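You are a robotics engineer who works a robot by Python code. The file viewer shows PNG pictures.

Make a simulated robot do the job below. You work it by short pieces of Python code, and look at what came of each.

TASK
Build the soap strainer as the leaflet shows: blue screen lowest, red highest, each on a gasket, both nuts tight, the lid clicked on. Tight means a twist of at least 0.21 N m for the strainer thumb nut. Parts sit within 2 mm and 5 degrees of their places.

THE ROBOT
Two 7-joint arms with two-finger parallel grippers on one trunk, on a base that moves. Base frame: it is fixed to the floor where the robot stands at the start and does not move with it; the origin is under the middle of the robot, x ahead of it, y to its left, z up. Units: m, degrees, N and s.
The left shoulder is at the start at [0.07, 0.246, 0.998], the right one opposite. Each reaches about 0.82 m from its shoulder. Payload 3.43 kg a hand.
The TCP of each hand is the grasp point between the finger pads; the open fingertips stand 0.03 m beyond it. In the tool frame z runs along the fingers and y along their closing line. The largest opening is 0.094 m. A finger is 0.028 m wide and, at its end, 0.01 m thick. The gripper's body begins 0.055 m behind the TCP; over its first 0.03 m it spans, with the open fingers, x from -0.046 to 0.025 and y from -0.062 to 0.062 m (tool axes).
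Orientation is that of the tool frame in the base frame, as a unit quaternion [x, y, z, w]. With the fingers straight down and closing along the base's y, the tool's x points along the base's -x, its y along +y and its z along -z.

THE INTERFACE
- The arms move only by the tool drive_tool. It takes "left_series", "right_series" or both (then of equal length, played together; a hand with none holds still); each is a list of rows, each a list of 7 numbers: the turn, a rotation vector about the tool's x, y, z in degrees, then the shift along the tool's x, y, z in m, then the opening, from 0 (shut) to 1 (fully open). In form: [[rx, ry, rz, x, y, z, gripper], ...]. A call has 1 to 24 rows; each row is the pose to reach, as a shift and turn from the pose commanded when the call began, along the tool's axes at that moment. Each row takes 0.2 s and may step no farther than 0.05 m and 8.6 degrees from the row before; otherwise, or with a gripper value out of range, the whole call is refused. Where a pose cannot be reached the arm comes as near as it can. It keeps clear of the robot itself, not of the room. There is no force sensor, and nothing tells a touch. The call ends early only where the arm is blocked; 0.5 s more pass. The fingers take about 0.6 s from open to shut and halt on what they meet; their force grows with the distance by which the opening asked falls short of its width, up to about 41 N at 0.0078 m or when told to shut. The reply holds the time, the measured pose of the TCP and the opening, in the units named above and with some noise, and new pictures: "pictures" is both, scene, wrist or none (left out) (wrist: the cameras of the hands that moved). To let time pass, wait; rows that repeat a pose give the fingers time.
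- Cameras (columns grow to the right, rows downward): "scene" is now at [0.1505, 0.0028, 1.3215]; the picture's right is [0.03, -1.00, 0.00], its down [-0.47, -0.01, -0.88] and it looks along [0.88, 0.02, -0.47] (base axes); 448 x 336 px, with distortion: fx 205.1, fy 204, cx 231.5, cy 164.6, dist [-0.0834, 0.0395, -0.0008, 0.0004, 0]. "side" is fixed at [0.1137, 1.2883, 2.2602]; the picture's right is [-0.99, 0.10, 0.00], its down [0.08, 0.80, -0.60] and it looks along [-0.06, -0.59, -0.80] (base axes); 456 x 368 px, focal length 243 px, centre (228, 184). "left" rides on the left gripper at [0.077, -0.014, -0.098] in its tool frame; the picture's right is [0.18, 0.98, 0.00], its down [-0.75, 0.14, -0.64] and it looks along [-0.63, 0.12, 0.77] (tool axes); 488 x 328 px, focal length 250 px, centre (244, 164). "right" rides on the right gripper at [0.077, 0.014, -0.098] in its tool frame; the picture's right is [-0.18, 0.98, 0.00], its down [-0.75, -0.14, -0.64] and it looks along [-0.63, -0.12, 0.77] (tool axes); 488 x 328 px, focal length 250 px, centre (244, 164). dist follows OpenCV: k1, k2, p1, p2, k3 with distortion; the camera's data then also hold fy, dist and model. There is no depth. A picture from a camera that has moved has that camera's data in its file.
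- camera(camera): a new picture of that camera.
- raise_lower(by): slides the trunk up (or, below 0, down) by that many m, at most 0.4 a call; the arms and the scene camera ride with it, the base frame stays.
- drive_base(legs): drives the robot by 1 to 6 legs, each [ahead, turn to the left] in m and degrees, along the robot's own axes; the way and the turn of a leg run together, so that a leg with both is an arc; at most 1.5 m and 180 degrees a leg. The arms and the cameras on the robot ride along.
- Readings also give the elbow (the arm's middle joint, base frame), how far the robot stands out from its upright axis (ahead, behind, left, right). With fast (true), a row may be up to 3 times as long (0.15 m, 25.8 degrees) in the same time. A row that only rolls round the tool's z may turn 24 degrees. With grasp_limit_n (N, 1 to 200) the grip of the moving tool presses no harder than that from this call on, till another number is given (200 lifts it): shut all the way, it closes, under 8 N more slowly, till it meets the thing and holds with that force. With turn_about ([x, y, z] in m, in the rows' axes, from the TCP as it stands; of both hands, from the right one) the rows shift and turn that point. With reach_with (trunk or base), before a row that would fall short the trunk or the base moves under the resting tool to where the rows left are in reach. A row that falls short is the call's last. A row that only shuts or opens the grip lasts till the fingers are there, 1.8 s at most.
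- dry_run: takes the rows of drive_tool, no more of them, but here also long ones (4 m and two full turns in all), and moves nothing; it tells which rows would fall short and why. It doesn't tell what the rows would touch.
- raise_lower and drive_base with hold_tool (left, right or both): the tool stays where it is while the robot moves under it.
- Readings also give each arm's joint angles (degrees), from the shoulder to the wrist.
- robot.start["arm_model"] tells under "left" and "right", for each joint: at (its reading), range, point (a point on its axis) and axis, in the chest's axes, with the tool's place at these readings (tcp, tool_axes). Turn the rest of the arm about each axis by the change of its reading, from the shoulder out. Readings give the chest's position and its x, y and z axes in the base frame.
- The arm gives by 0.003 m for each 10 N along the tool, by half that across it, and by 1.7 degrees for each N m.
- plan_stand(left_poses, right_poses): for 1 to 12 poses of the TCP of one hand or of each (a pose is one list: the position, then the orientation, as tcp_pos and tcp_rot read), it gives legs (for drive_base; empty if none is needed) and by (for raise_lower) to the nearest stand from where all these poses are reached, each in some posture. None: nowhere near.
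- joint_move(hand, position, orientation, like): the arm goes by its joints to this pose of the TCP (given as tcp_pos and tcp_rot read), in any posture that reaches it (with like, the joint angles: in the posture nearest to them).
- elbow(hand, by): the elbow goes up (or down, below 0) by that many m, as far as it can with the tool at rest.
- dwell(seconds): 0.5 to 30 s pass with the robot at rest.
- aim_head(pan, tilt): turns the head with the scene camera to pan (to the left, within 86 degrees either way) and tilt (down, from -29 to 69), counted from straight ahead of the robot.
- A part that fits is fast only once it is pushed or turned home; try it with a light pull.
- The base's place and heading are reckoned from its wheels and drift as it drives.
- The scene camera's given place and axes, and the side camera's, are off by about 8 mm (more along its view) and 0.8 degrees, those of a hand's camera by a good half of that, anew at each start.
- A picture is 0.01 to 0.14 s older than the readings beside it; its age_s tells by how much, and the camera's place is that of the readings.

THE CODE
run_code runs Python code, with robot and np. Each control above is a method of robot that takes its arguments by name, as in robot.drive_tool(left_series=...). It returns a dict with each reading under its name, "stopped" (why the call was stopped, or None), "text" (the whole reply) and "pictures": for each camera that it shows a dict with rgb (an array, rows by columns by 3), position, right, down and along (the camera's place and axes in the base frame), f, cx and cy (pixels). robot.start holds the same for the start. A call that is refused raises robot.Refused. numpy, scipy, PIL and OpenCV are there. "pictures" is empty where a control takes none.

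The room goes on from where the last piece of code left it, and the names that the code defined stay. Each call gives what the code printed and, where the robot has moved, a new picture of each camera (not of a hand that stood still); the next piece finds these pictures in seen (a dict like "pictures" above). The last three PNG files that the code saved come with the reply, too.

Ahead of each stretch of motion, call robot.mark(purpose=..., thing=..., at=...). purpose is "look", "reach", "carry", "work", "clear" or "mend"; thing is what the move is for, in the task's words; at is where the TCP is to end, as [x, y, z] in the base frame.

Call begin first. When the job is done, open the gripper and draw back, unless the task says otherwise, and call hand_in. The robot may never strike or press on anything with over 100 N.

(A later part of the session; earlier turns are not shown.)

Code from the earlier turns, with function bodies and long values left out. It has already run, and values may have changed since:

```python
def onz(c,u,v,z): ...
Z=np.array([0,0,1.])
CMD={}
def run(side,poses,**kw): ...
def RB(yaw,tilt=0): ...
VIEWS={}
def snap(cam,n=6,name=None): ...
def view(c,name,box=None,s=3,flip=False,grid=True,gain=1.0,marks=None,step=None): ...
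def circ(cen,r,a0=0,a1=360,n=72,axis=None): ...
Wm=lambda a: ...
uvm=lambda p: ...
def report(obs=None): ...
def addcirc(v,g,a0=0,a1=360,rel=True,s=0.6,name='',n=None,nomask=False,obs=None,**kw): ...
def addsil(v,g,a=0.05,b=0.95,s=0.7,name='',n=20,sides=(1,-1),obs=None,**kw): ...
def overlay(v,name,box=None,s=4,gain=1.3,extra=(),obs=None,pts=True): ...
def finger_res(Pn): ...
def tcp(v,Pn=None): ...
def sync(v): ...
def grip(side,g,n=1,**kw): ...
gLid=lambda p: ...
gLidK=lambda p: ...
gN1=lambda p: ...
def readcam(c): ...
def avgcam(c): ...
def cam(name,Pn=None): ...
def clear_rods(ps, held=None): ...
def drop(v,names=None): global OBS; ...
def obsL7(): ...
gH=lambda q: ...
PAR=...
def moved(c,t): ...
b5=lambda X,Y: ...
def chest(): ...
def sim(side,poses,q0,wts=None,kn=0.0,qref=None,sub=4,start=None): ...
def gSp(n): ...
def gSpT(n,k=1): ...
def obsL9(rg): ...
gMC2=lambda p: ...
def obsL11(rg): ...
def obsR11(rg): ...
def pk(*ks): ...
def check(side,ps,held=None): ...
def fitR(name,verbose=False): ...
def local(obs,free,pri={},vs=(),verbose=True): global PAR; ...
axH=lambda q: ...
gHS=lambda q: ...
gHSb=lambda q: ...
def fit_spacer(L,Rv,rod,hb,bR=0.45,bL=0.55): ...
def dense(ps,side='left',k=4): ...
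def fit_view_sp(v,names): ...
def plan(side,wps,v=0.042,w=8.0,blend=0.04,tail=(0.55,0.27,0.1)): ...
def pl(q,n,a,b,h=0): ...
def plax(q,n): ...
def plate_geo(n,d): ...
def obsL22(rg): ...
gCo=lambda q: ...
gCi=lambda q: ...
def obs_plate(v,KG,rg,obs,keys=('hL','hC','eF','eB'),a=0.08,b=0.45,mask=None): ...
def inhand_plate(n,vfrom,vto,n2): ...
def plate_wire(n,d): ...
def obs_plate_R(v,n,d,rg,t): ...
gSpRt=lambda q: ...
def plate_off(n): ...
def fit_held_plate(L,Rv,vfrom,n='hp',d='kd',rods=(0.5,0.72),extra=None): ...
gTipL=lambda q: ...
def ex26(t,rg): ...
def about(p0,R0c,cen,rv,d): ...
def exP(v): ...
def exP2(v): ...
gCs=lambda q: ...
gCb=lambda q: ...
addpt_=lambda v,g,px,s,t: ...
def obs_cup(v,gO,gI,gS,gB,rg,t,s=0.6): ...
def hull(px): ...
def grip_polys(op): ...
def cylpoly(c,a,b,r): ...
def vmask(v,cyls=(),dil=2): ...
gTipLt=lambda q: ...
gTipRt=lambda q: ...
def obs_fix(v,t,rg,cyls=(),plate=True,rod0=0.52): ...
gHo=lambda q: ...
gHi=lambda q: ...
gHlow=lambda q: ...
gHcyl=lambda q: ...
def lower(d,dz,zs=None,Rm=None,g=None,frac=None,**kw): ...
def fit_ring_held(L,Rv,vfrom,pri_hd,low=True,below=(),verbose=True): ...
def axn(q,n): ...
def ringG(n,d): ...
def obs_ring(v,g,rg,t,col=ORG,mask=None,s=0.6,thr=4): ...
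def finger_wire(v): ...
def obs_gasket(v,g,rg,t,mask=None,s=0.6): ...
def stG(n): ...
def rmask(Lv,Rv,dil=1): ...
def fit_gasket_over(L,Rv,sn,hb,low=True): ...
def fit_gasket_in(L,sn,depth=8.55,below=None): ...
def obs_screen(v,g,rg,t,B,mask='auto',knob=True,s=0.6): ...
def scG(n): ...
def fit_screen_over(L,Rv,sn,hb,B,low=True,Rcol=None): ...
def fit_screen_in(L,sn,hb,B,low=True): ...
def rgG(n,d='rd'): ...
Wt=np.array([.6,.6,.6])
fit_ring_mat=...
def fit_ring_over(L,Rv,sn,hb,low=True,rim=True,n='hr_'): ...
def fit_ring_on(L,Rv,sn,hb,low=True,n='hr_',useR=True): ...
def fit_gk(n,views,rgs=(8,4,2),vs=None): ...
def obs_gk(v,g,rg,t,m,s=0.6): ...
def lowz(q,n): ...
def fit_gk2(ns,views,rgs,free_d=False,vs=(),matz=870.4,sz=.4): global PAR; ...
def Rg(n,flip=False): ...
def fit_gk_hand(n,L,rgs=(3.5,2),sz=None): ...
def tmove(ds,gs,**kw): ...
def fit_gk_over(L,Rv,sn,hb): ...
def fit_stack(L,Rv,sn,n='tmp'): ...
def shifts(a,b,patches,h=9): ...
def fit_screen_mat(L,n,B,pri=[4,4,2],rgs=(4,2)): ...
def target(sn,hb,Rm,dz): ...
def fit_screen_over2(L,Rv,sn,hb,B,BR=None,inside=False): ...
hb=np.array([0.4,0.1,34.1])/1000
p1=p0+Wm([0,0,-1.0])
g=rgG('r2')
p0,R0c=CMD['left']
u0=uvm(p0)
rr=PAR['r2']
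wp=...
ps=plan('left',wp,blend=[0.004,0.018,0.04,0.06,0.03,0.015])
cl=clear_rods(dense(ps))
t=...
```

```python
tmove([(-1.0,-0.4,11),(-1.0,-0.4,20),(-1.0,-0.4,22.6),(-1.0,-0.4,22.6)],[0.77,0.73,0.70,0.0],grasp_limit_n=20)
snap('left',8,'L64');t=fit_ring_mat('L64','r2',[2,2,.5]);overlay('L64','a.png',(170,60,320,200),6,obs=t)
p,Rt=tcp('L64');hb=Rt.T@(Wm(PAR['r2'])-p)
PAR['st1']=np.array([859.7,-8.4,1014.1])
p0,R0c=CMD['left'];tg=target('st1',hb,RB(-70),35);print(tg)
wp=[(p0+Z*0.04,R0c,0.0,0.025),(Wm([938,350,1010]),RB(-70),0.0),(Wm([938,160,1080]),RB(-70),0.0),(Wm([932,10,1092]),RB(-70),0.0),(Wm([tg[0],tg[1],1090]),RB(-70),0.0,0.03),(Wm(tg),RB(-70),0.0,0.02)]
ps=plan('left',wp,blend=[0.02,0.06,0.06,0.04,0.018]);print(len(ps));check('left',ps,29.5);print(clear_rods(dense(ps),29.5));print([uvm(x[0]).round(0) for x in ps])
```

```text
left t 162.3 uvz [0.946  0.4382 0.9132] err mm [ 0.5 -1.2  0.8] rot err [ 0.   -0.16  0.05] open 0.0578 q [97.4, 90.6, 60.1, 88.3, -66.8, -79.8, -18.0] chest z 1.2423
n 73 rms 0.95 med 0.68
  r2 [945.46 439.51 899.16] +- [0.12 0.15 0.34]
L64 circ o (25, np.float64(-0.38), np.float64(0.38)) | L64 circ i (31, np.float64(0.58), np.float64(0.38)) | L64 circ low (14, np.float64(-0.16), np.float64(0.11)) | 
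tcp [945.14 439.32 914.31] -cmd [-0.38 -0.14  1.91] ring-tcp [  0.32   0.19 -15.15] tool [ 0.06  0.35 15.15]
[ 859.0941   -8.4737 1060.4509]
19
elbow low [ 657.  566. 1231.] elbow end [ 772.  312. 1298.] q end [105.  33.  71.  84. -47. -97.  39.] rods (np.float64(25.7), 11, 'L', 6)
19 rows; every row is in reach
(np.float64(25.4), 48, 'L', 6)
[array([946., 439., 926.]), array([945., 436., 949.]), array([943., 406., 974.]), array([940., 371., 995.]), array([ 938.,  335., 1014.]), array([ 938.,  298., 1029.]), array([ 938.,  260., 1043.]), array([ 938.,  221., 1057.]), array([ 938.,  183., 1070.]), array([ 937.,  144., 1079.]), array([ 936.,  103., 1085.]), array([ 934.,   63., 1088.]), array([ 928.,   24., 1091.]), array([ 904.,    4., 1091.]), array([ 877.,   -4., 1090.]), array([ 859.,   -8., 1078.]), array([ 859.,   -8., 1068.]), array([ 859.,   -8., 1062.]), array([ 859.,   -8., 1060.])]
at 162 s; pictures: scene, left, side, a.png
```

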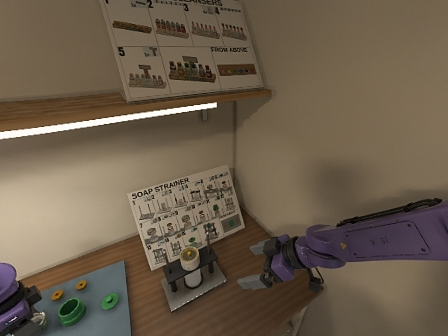

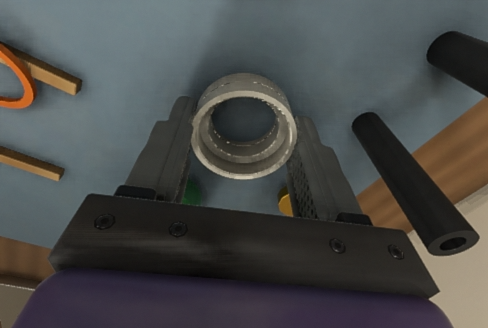

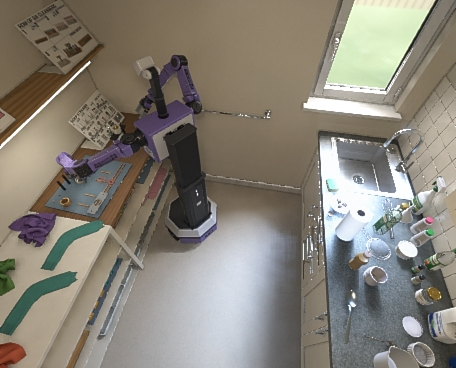

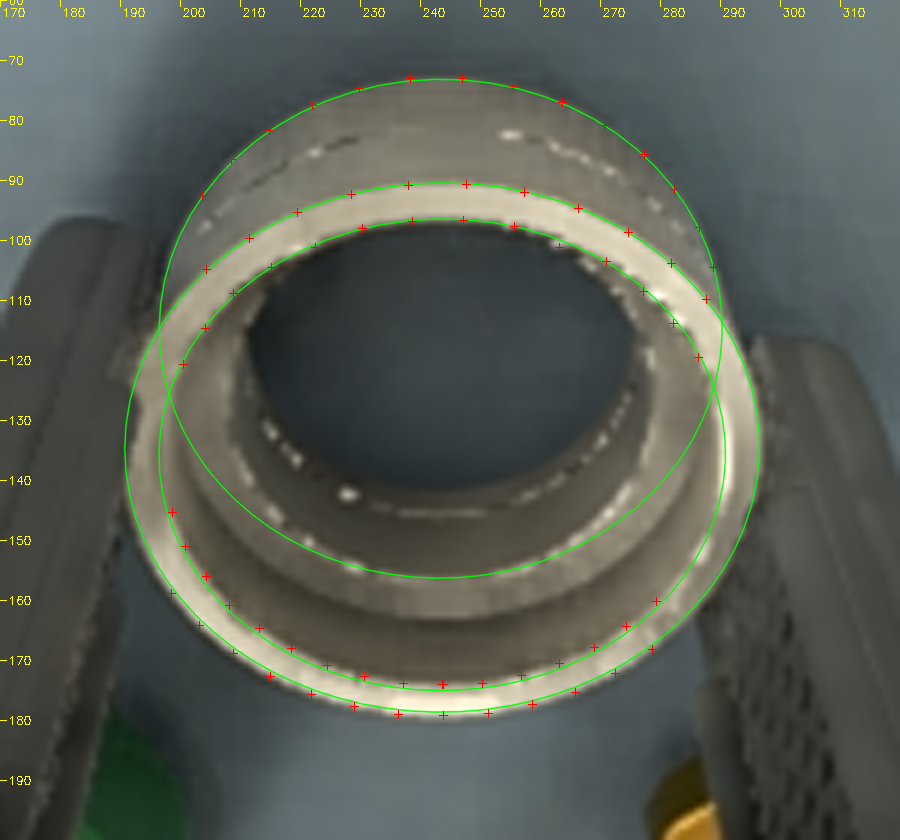

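```python
tg=tg+[0.7,0.4,0]
wp=[(p0+Z*0.04,R0c,0.0,0.025),(Wm([938,350,1010]),RB(-70),0.0),(Wm([938,160,1080]),RB(-70),0.0),(Wm([932,10,1092]),RB(-70),0.0),(Wm([tg[0],tg[1],1090]),RB(-70),0.0,0.03),(Wm(tg),RB(-70),0.0,0.02)]
ps=plan('left',wp,blend=[0.02,0.06,0.06,0.04,0.018])
robot.mark(purpose='carry',thing='second white ring onto the yellow screen',at=list(ps[-1][0]+Wm([0,0,-11])))
run('left',ps);snap('left',8,'L65');snap('right',8,'R65');fitR('R65')
def fit_ring_over(L,Rv,sn,hb,n='hr_'):
    SG=stG(sn);S0=stG('st0');p,Rt=tcp(L);PAR[n]=np.r_[uvm(p+Rt@hb),0,0];h0=PAR[n].copy();s0=PAR[sn].copy();g=rgG(n)
    for rg in(3,2,1.6):
        t=[];obs_fix(L,t,max(rg,2),[(Wm(PAR[sn])-Z*(PAR[sn][2]-971)/1000,Wm(PAR[n][:3]),.0305)]);m=vmask(L,dil=1)
        addcirc(L,S0['low'],-65,65,rng=rg,mask=m,obs=t,name='Slow',col=-Wt)
        addcirc(L,SG['i'],-35,35,rng=rg,mask=m,obs=t,name='Si',col=Wt)
        addcirc(L,g['i'],-65,65,rng=rg,mask=m,obs=t,name='i',col=Wt);addcirc(L,g['o'],130,230,rng=rg,mask=m,obs=t,name='o',col=-Wt)
        addcirc(L,g['low'],-40,40,rng=rg,mask=m,obs=t,name='low',col=-Wt)
        addsil(Rv,SG['cyl'],0.1,0.8,rng=min(rg,2),obs=t,name='Scyl',n=8,thr=2)
        addsil(Rv,g['cyl'],0.1,0.8,rng=min(rg,2),obs=t,name='cyl',n=8,thr=2,mask=rmask(L,Rv))
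        local(t,[n,sn],{n:(h0,[2,2,1,8,8]),sn:(s0,[.3,.3,.3])},vs=[L],verbose=rg<1.8)
    report(t);p,Rt=tcp(L)
    print('\nring top - rim',(PAR[n][:3]-PAR[sn]).round(2),'in hand',(Rt.T@(Wm(PAR[n][:3])-p)*1000).round(2),'err',uvm(p-CMD['left'][0]).round(2));return t
t=fit_ring_over('L65','R65','st1',hb)
overlay('L65','a.png',(175,35,315,190),6.5,obs=t);overlay('R65','b.png',(205,80,290,160),12,obs=t,pts=False)
```

```text
left t 166.6 uvz [ 0.86   -0.0096  1.0644] err mm [ 0.2 -1.5  3.9] rot err [ 0.    0.   -0.11] open 0.0578 q [101.4, 33.7, 75.6, 84.1, -48.9, -100.1, 41.2] chest z 1.245
n 164 rms 0.61 med 0.3
  hr_ [ 859.73   -8.05 1050.39   -1.07    3.8 ] +- [0.19 0.16 0.47 5.96 5.47]
  st1 [ 859.76   -8.43 1013.97] +- [0.23 0.19 0.32]
  dL65 [-0.33 -0.37  0.95  0.05  0.02  0.07] +- [0.25 0.27 0.36 0.07 0.07 0.09]
L65 circ tipL (16, np.float64(-0.22), np.float64(0.43)) | L65 sil rodL (16, np.float64(0.1), np.float64(0.45)) | L65 sil rodL (6, np.float64(-0.52), np.float64(0.04)) | L65 sil rodR (7, np.float64(0.03), np.float64(0.31)) | L65 sil rodR (6, np.float64(-0.26), np.float64(0.54)) | L65 line eF (6, np.float64(0.63), np.float64(0.59)) | L65 line eB (9, np.float64(0.11), np.float64(0.06)) | L65 line right (1, np.float64(-0.33), np.float64(0.0)) | L65 circ Slow (16, np.float64(0.21), np.float64(0.13)) | L65 circ Si (8, np.float64(-0.24), np.float64(0.39)) | L65 circ i (16, np.float64(0.12), np.float64(0.43)) | L65 circ o (12, np.float64(-0.11), np.float64(0.37)) | L65 circ low (10, np.float64(-0.03), np.float64(0.21)) | R65 sil Scyl (7, np.float64(0.21), np.float64(0.47)) | R65 sil Scyl (8, np.float64(0.31), np.float64(0.41)) | R65 sil cyl (6, np.float64(0.07), np.float64(0.61)) | 
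ring top - rim [-0.03  0.38 36.42] in hand [ 0.71  0.28 13.99] err [-0.11 -0.75  3.93]
at 167 s; pictures: scene, left, side, a.png, b.png
```

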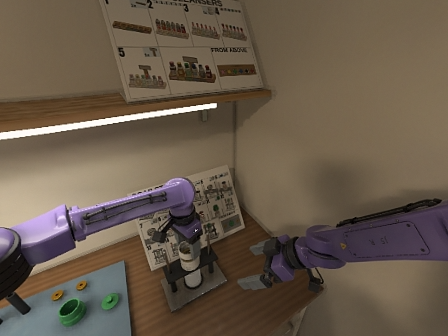

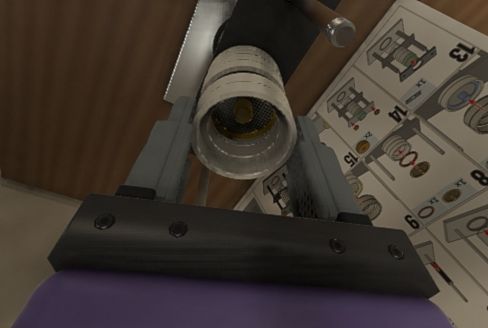

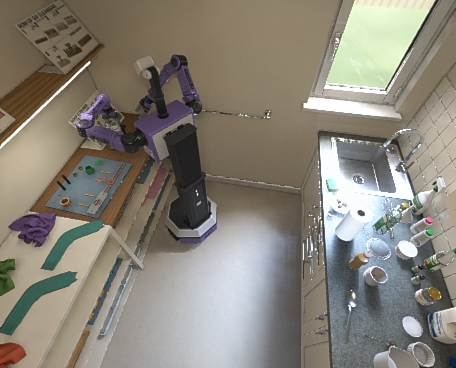

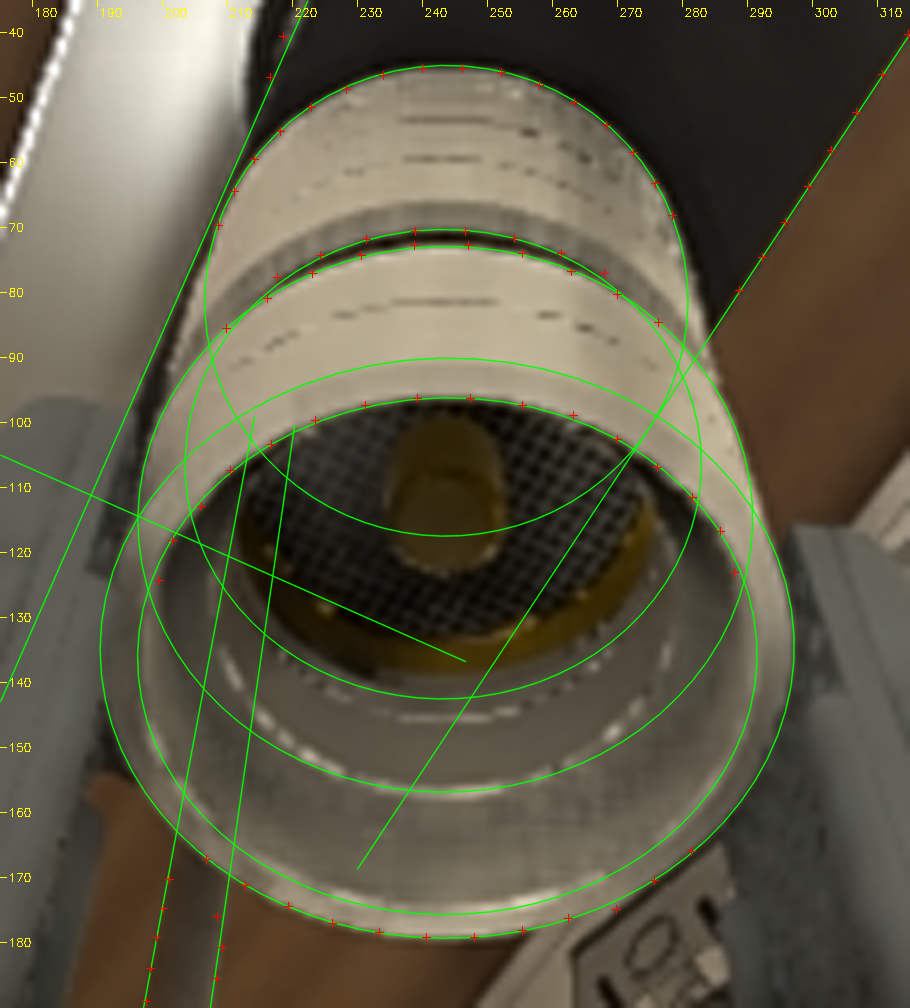

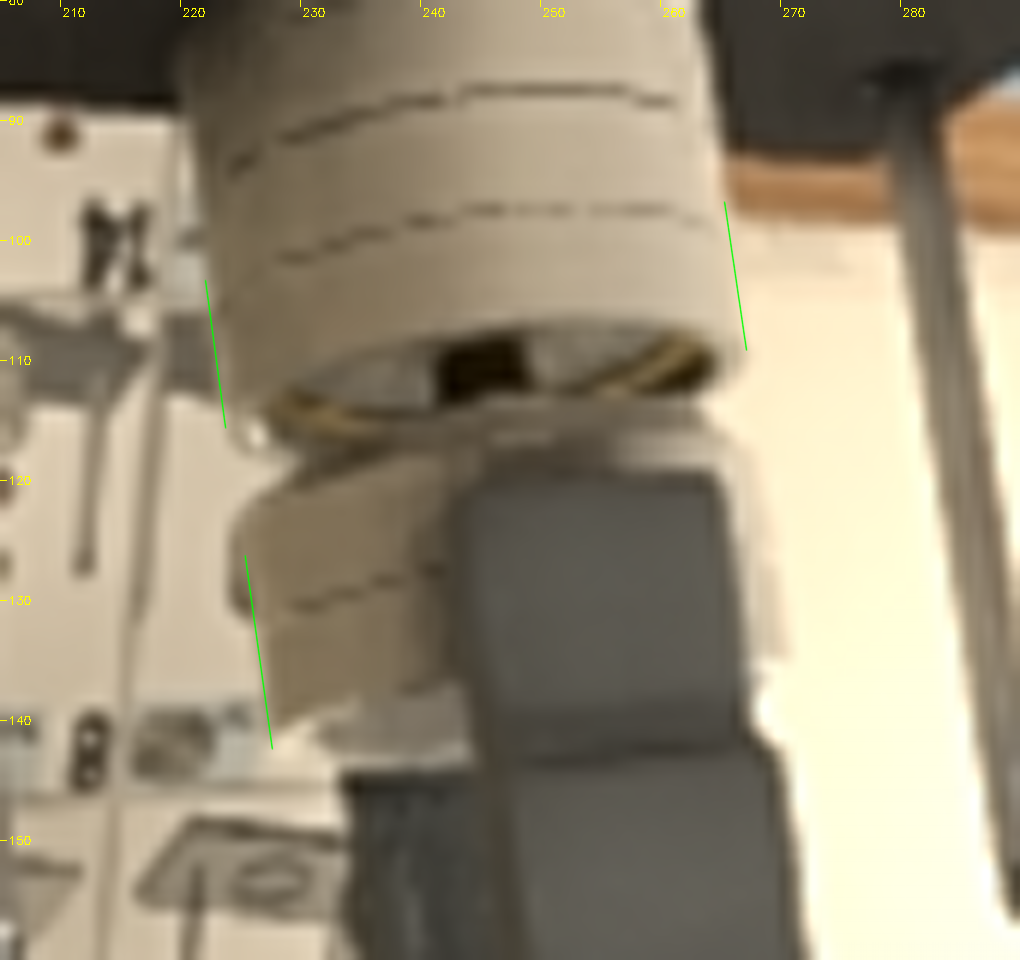

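```python
hb=np.array([0.3,0.3,14.7])/1000
lower([0.1,0.0],11.3,[2.5,6,9.5])
snap('left',8,'L66');snap('right',8,'R66');fitR('R66')
t=fit_ring_on('L66','R66','st1',hb)
overlay('L66','a.png',(175,35,315,190),6.5,obs=t);overlay('R66','b.png',(205,70,290,150),12,obs=t,pts=False)
```

```text
left t 167.7 uvz [ 0.8601 -0.0091  1.053 ] err mm [ 0.2 -1.1  3.8] rot err [ 0.16  0.   -0.11] open 0.0578 q [100.5, 33.7, 75.1, 84.2, -50.1, -98.6, 40.5] chest z 1.245
n 161 rms 0.58 med 0.26
  hr_ [ 860.19   -7.45 1039.24    1.73    2.37] +- [0.19 0.19 0.34 6.26 6.14]
  st1 [ 859.92   -8.63 1013.97] +- [0.33 0.29 0.3 ]
  dL66 [-0.05 -0.32  0.69  0.    0.02  0.09] +- [0.22 0.22 0.28 0.06 0.07 0.09]
L66 circ tipL (16, np.float64(-0.3), np.float64(0.55)) | L66 sil rodL (10, np.float64(-0.05), np.float64(0.47)) | L66 sil rodL (8, np.float64(-0.5), np.float64(0.06)) | L66 sil rodR (5, np.float64(-0.11), np.float64(0.08)) | L66 sil rodR (6, np.float64(-0.08), np.float64(0.53)) | L66 line eF (9, np.float64(0.57), np.float64(0.71)) | L66 line eB (10, np.float64(0.13), np.float64(0.05)) | L66 line eR (2, np.float64(0.03), np.float64(0.11)) | L66 circ Slow (16, np.float64(0.17), np.float64(0.14)) | L66 circ i (15, np.float64(0.08), np.float64(0.37)) | L66 circ o (10, np.float64(0.1), np.float64(0.16)) | L66 circ b (15, np.float64(-0.27), np.float64(0.16)) | R66 sil Scyl (7, np.float64(-0.03), np.float64(0.4)) | R66 sil Scyl (8, np.float64(0.3), np.float64(0.56)) | R66 sil cyl (4, np.float64(0.27), np.float64(0.72)) | R66 circ Ro (6, np.float64(0.14), np.float64(0.25)) | 
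ring top - rim [ 0.27  1.19 25.27] in hand [ 0.74  0.32 13.85] err [ 0.23 -0.21  3.95]
at 168 s; pictures: scene, left, side, a.png, b.png
```

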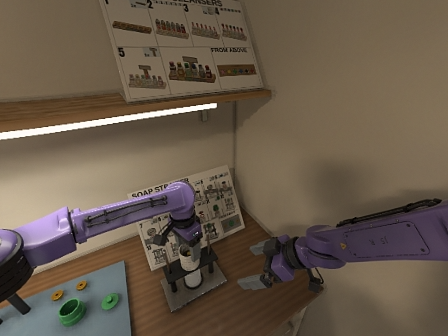

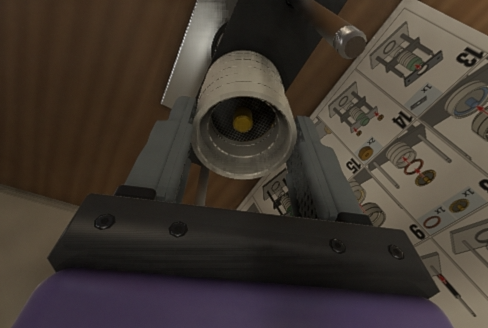

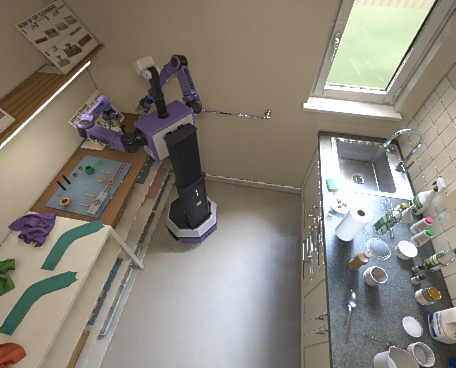

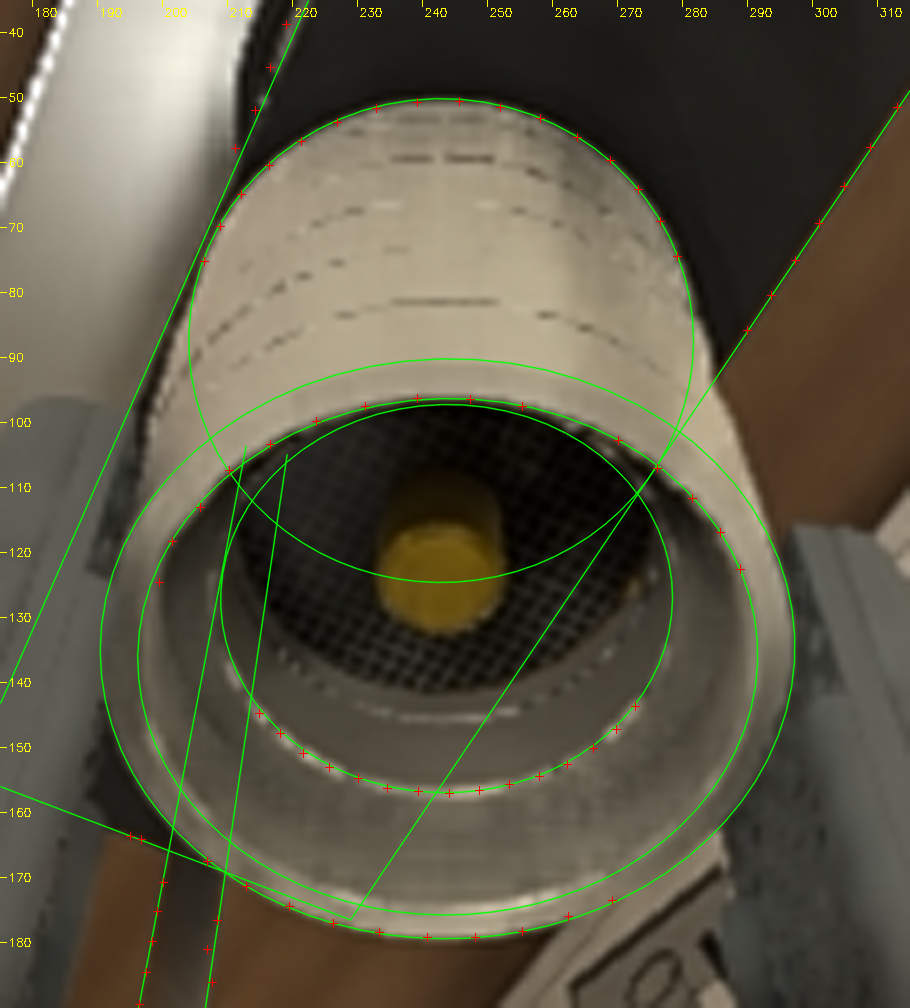

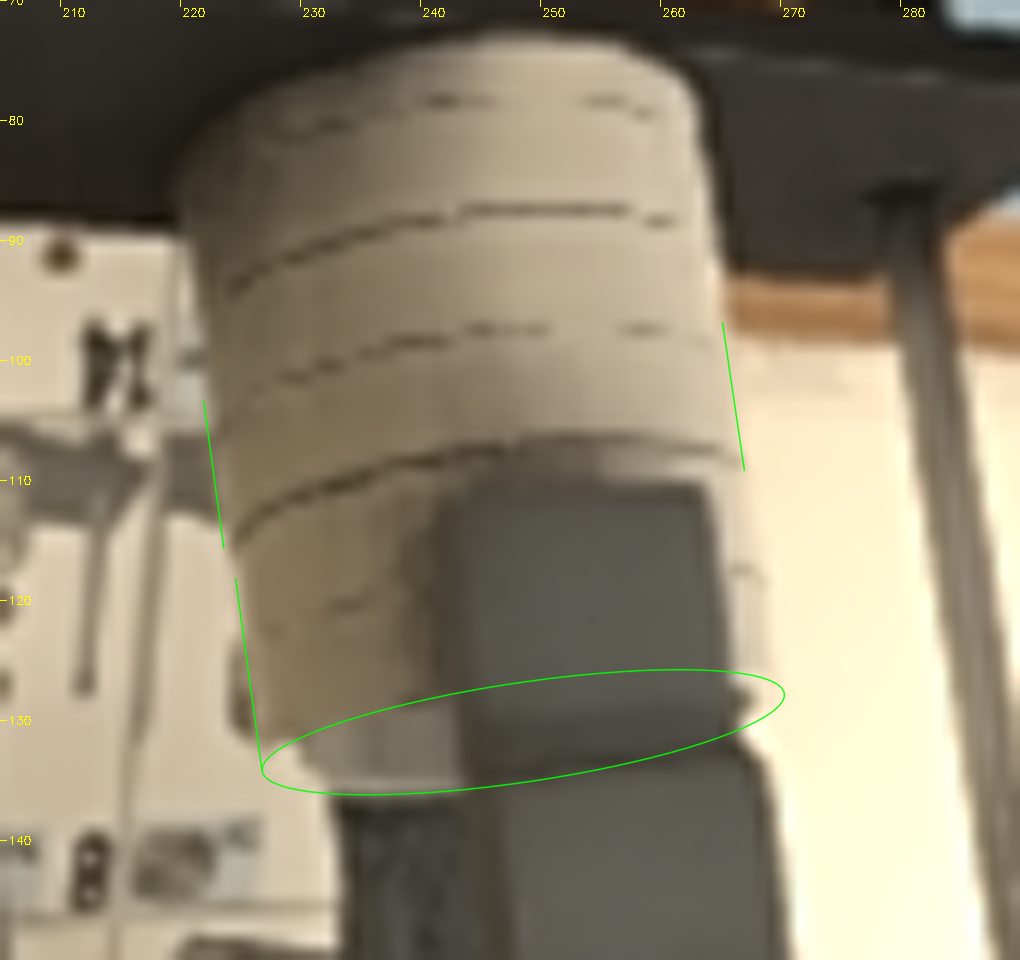

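```python
p0,R0c=CMD['left'];p1=p0+Wm([-0.2,-0.5,-1.1])
run('left',[(p1,R0c,0.0),(p1,R0c,0.74)])
snap('left',8,'L67');snap('right',8,'R67');fitR('R67')
t=fit_ring_on('L67','R67','st1',hb)
PAR['st2']=PAR['hr_'][:3].copy()
overlay('R67','a.png',(205,70,290,150),12,obs=t,pts=False)
t=fit_gk2(['g2'],{'g2':['L41','L42','L52','L53','L63','R67']},(2.5,2,1.5),False,vs=['L41','L42','L52','L53','L63'])
overlay('L53','b.png',(320,0,460,135),7,obs=t)
c=cam('L53');print([uvm(onz(c,x,y,.8784)).round(1) for x,y in[(373.5,125),(386,126),(408,2),(424,2)]])
```

```text
left t 168.4 uvz [ 0.8586 -0.0105  1.0526] err mm [-1.1 -1.9  4.5] rot err [ 0.16  0.   -0.11] open 0.0697 q [100.5, 33.5, 75.0, 84.0, -50.1, -98.6, 40.6] chest z 1.245
n 176 rms 0.62 med 0.24
  hr_ [ 860.11   -7.72 1038.91   -1.86    4.31] +- [0.2  0.2  0.33 6.1  6.63]
  st1 [ 859.89   -8.59 1013.97] +- [0.27 0.25 0.3 ]
  dL67 [ 0.75 -0.11  0.39 -0.02 -0.01  0.09] +- [0.23 0.21 0.24 0.06 0.07 0.09]
L67 circ tipL (16, np.float64(-0.06), np.float64(0.41)) | L67 sil rodL (14, np.float64(0.03), np.float64(0.23)) | L67 sil rodL (7, np.float64(-0.55), np.float64(0.07)) | L67 sil rodR (6, np.float64(0.07), np.float64(0.2)) | L67 sil rodR (6, np.float64(-0.26), np.float64(0.34)) | L67 line eF (12, np.float64(0.37), np.float64(0.88)) | L67 line eB (9, np.float64(0.13), np.float64(0.08)) | L67 line eR (8, np.float64(-0.01), np.float64(0.13)) | L67 circ Slow (16, np.float64(0.08), np.float64(0.13)) | L67 circ i (16, np.float64(-0.02), np.float64(0.47)) | L67 circ o (11, np.float64(0.02), np.float64(0.17)) | L67 circ b (15, np.float64(-0.25), np.float64(0.17)) | R67 sil Scyl (7, np.float64(-0.08), np.float64(0.4)) | R67 sil Scyl (6, np.float64(-0.06), np.float64(0.34)) | R67 sil cyl (6, np.float64(0.57), np.float64(0.91)) | R67 circ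 Ro (7, np.float64(0.22), np.float64(0.38)) | 
ring top - rim [ 0.21  0.87 24.93] in hand [ 1.3   0.78 13.75] err [ 0.1  -0.67  4.61]
n 437 rms 0.72 med 0.37
  g2 [ 806.88  395.82  880.8    -2.85 -256.35] +- [0.27 0.28 0.2  3.76 3.29]
  dL41 [-0.61  0.05 -0.06 -0.03 -0.04 -0.  ] +- [0.35 0.34 0.37 0.08 0.08 0.09]
  dL42 [-0.36  0.19  0.52  0.01 -0.05 -0.01] +- [0.34 0.33 0.36 0.08 0.08 0.09]
  dL52 [ 1.09 -0.23  1.29 -0.03  0.02  0.02] +- [0.33 0.32 0.33 0.08 0.08 0.09]
  dL53 [-0.16 -0.13  0.46  0.   -0.01 -0.01] +- [0.32 0.32 0.31 0.08 0.08 0.09]
  dL63 [ 0.2  -0.02  0.03  0.01  0.03  0.02] +- [0.41 0.37 0.46 0.08 0.08 0.08]
L41 circ ob (15, np.float64(0.06), np.float64(0.46)) | L41 circ ot (18, np.float64(0.11), np.float64(0.15)) | L41 circ it (17, np.float64(0.05), np.float64(0.62)) | L41 circ ib (15, np.float64(0.05), np.float64(0.17)) | L41 circ it2 (13, np.float64(-0.13), np.float64(0.31)) | L42 circ ob (15, np.float64(0.2), np.float64(0.41)) | L42 circ ot (18, np.float64(0.0), np.float64(0.18)) | L42 circ it (18, np.float64(-0.24), np.float64(0.68)) | L42 circ ib (15, np.float64(0.06), np.float64(0.29)) | L42 circ it2 (13, np.float64(-0.21), np.float64(0.34)) | L52 circ ob (9, np.float64(-0.86), np.float64(0.32)) | L52 circ ot (14, np.float64(0.32), np.float64(0.29)) | L52 circ it (14, np.float64(0.23), np.float64(0.42)) | L52 circ ib (14, np.float64(-0.1), np.float64(0.19)) | L52 circ it2 (13, np.float64(-0.52), np.float64(0.22)) | L53 circ ob (9, np.float64(-0.62), np.float64(0.29)) | L53 circ ot (14, np.float64(0.33), np.float64(0.24)) | L53 circ it (15, np.float64(0.35), np.float64(0.36)) | L53 circ ib (15, np.float64(0.06), np.float64(0.15)) | L53 circ it2 (13, np.float64(-0.56), np.float64(0.28)) | L63 circ ob (11, np.float64(0.33), np.float64(0.37)) | L63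 circ ot (6, np.float64(-0.2), np.float64(0.13)) | L63 circ it (14, np.float64(-0.27), np.float64(0.39)) | L63 circ ib (6, np.float64(0.06), np.float64(0.06)) | L63 circ it2 (4, np.float64(-0.09), np.float64(0.13)) | R67 circ ob (15, np.float64(0.13), np.float64(0.23)) | R67 circ ot (16, np.float64(0.13), np.float64(0.26)) | R67 circ it (14, np.float64(0.1), np.float64(0.42)) | R67 circ ib (12, np.float64(0.09), np.float64(0.14)) | R67 circ it2 (13, np.float64(-0.43), np.float64(0.11)) | 
g2 [ 806.9  395.8  880.8   -2.9 -256.4] tilt 14.4 toward -90.6 lowest 871.7
[array([851.3, 404.7, 878.4]), array([851.7, 412.6, 878.4]), array([788.4, 402.6, 878.4]), array([788.1, 410.5, 878.4])]
at 168 s; pictures: scene, left, side, a.png, b.png
```

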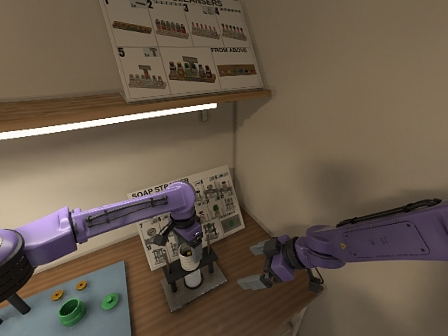

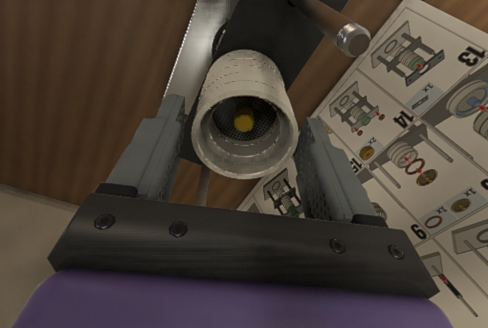

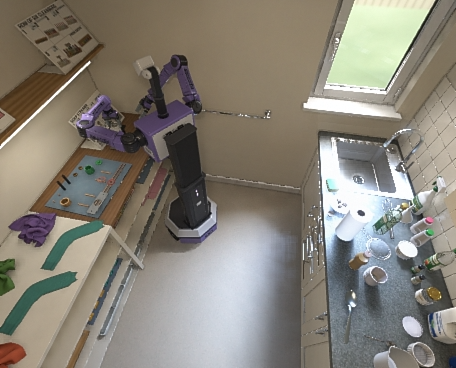

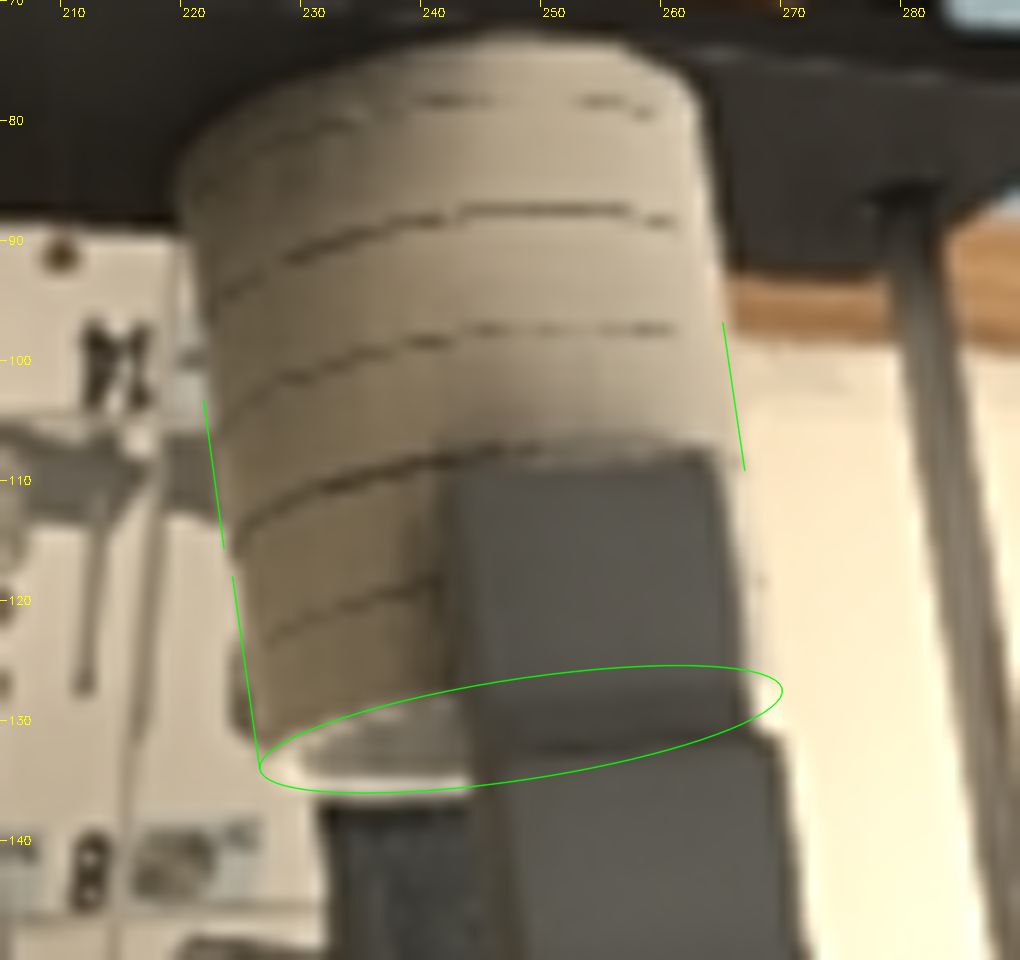

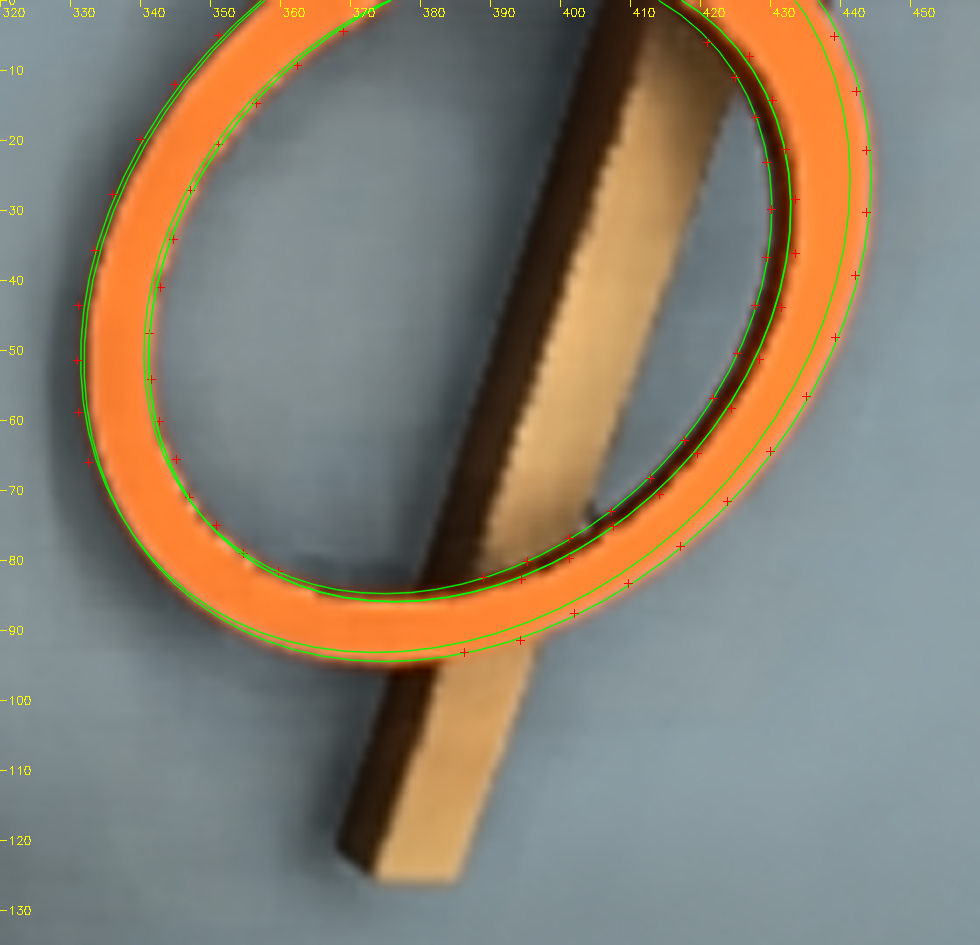

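```python
R2_=Rg('g2');p0,R0c=CMD['left'];u0=uvm(p0);gc=Wm(PAR['g2'][:3]);nz=axn(PAR,'g2');off=Wm([1.2,1.8,-3.2])-R2_[:,0]*0.006
wp=[(Wm([u0[0],u0[1],1090]),RB(-70),0.74,0.03),(Wm([785,0,1092]),RB(-70),0.72),(Wm([790,140,1055]),RB(-74,-3),0.7),(gc+nz*0.09+off,R2_,0.68),(gc+nz*0.042+off,R2_,0.68,0.022)]
ps=plan('left',wp,blend=[0.018,0.04,0.06,0.025]);print(len(ps));check('left',ps);cl=clear_rods(dense(ps));print(cl)
print([uvm(x[0]).round(0) for x in ps])
if cl[0]>12:
    robot.mark(purpose='reach',thing='third gasket',at=list(gc+nz*0.027-R2_[:,0]*0.006))
    run('left',ps);snap('left',8,'L68');snap('right',8,'R68');fitR('R68')
    t=fit_gk_hand('g2','L68');overlay('L68','a.png',(170,35,320,175),6.5,obs=t);overlay('R68','b.png',(375,20,455,85),12,obs=[],extra=finger_wire('L68')+[circ(Wm(PAR['g2'][:3]),.0255,axis=axn(PAR,'g2'))])
    overlay('R68','c.png',(205,70,290,150),12,obs=[],extra=[circ(Wm(PAR['st2']),.02945),circ(Wm(PAR['st2']),.0264)])
```

```text
17
elbow low [ 623.  586. 1226.] elbow end [ 624.  586. 1226.] q end [ 98.  99.  56. 123. -83. -98.   0.] rods (np.float64(18.2), 4, 'L', 5)
17 rows; every row is in reach
(np.float64(14.6), 18, 'L', 5)
[array([ 860.,   -9., 1064.]), array([ 847.,   -7., 1090.]), array([ 807.,   -1., 1091.]), array([ 786.,   31., 1084.]), array([ 788.,   71., 1073.]), array([ 789.,  110., 1062.]), array([ 791.,  149., 1050.]), array([ 794.,  187., 1036.]), array([ 797.,  225., 1021.]), array([ 800.,  263., 1006.]), array([802., 301., 991.]), array([805., 339., 975.]), array([808., 369., 956.]), array([808., 376., 936.]), array([808., 379., 924.]), array([808., 381., 919.]), array([808., 381., 917.])]
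left t 172.2 uvz [0.8065 0.3795 0.9184] err mm [-1.4 -1.9  1.6] rot err [-0.14  0.06  0.06] open 0.0634 q [102.2, 99.5, 52.5, 123.6, -83.5, -99.1, 1.0] chest z 1.2466
n 83 rms 0.72 med 0.27
  g2 [ 807.79  396.15  880.54   -3.69 -250.73] +- [0.11 0.12 0.53 6.87 8.81]
L68 circ ob (14, np.float64(-0.14), np.float64(0.39)) | L68 circ ot (18, np.float64(0.17), np.float64(0.16)) | L68 circ it (18, np.float64(0.01), np.float64(0.75)) | L68 circ ib (15, np.float64(-0.12), np.float64(0.11)) | L68 circ it2 (13, np.float64(-0.13), np.float64(0.28)) | 
tcp [807.53 380.46 919.95] -cmd [-0.37 -0.91  3.16] tool [ 5.5   0.09 42.06] tilt in tool [ 0.2 -0. ] low 871.55
at 172 s; pictures: scene, left, side, a.png, b.png, c.png
```

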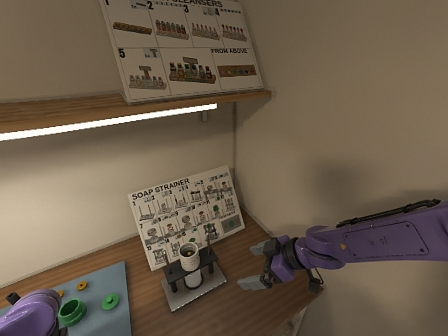

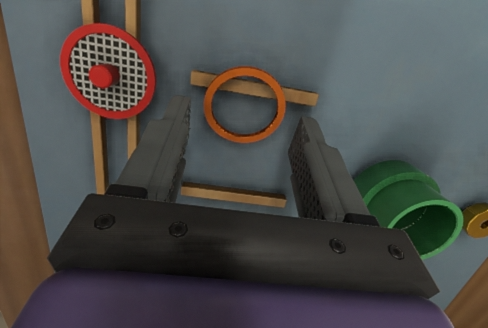

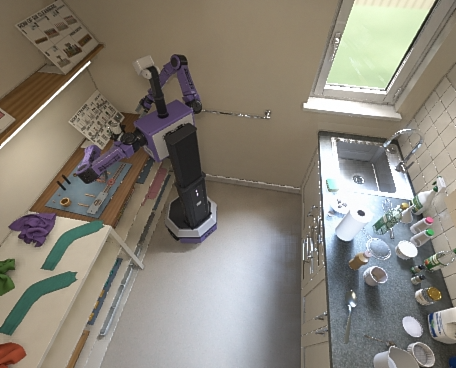

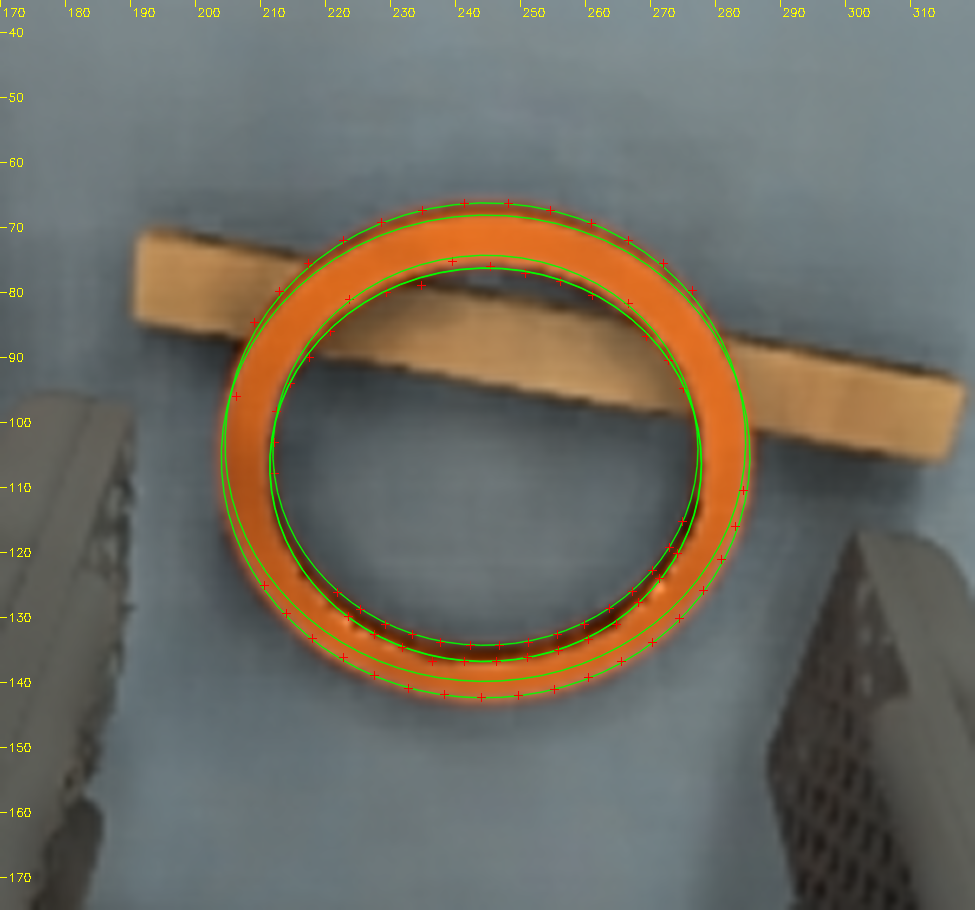

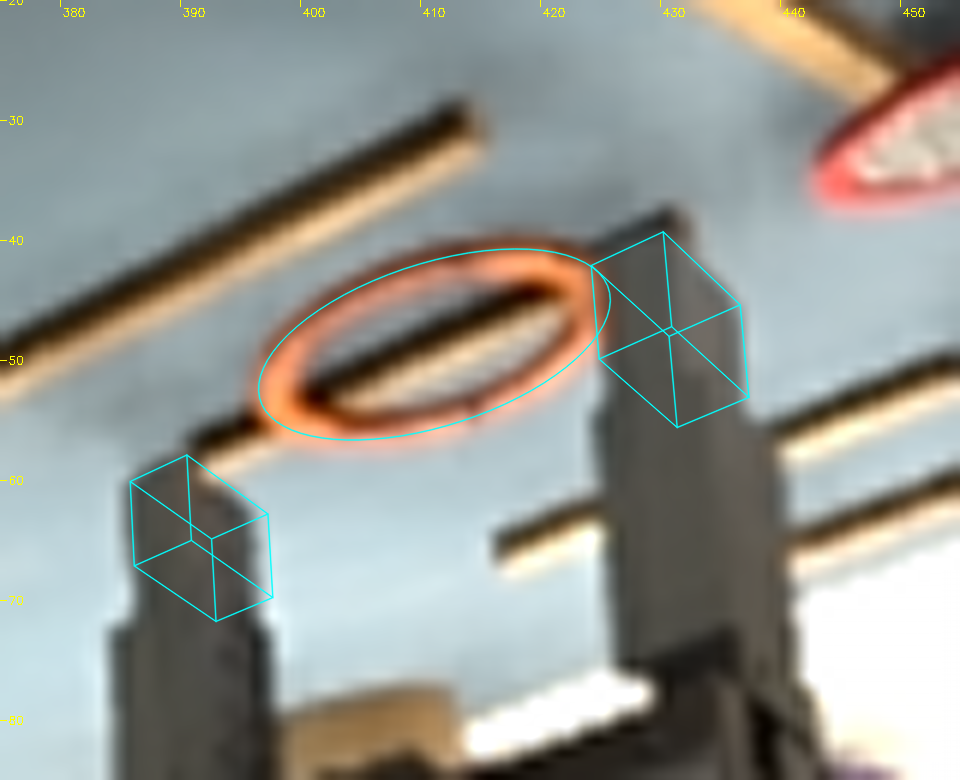

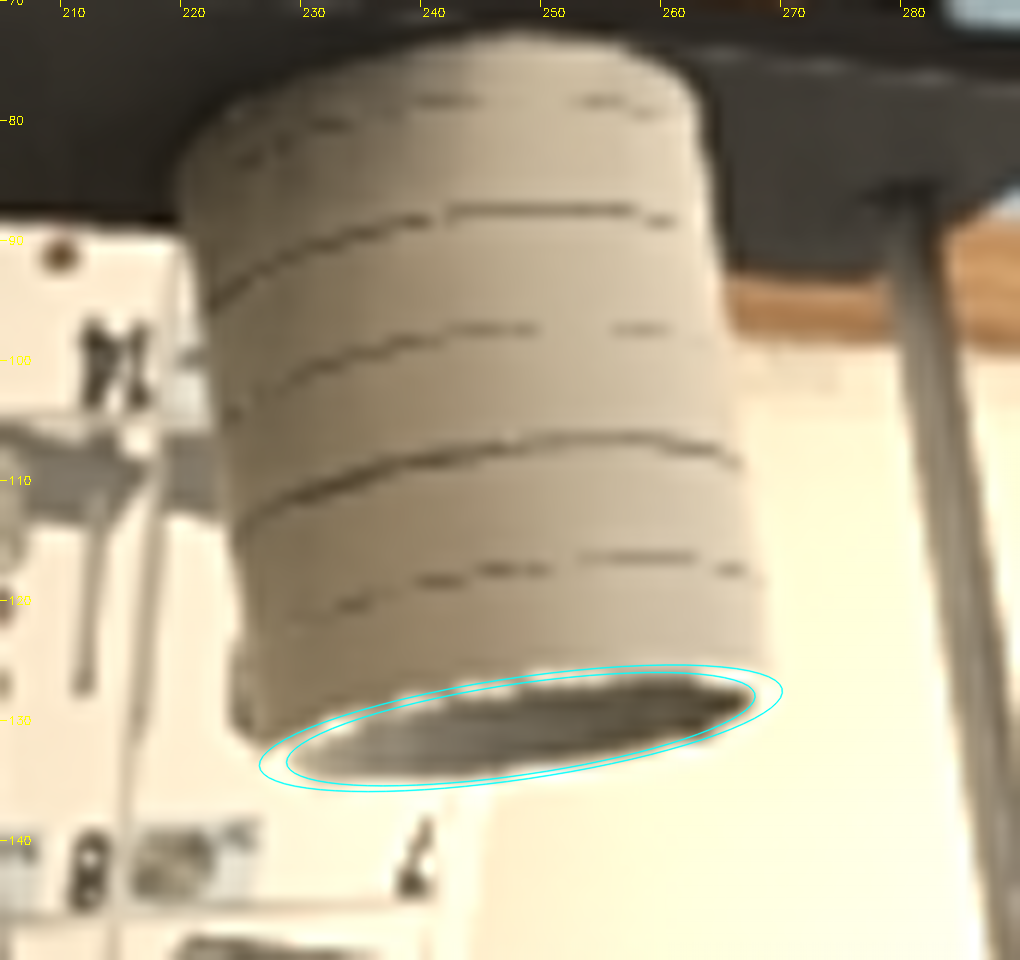

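```python
c=cam('L68');p,Rt=tcp('L68');print([(Rt.T@(onz(c,x,y,.8790)-p)*1000).round(1) for x,y in[(191,84.5),(315,106)]])
tmove([(-0.8,0,7),(-0.8,0,12),(-0.8,0,14.0)],[0.66,0.63,0.62])
snap('left',8,'L69');snap('right',8,'R69');fitR('R69')
t=fit_gk_hand('g2','L69');overlay('L69','a.png',(170,45,320,185),6.5,obs=t);overlay('R69','b.png',(375,20,455,85),12,obs=[],extra=finger_wire('L69')+[circ(Wm(PAR['g2'][:3]),.0255,axis=axn(PAR,'g2'))])
```

```text
[array([ 13.8, -34.5,  45.7]), array([14. , 44.5, 45.8])]
left t 173.3 uvz [0.8072 0.3839 0.9057] err mm [-0.7 -0.2  2.7] rot err [-0.22  0.15  0.16] open 0.0587 q [101.5, 98.6, 50.8, 122.2, -85.7, -95.9, 0.0] chest z 1.2466
n 83 rms 0.85 med 0.31
  g2 [ 806.94  396.47  880.15   -1.76 -246.25] +- [0.1  0.12 0.49 6.71 8.05]
L69 circ ob (14, np.float64(0.1), np.float64(0.66)) | L69 circ ot (18, np.float64(0.23), np.float64(0.21)) | L69 circ it (18, np.float64(-0.18), np.float64(0.73)) | L69 circ ib (15, np.float64(-0.01), np.float64(0.17)) | L69 circ it2 (13, np.float64(-0.39), np.float64(0.28)) | 
tcp [806.84 383.87 906.25] -cmd [-1.08 -0.21  3.22] tool [ 5.79 -0.   28.4 ] tilt in tool [ 0.4 -0. ] low 871.26
at 173 s; pictures: scene, left, side, a.png, b.png
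```

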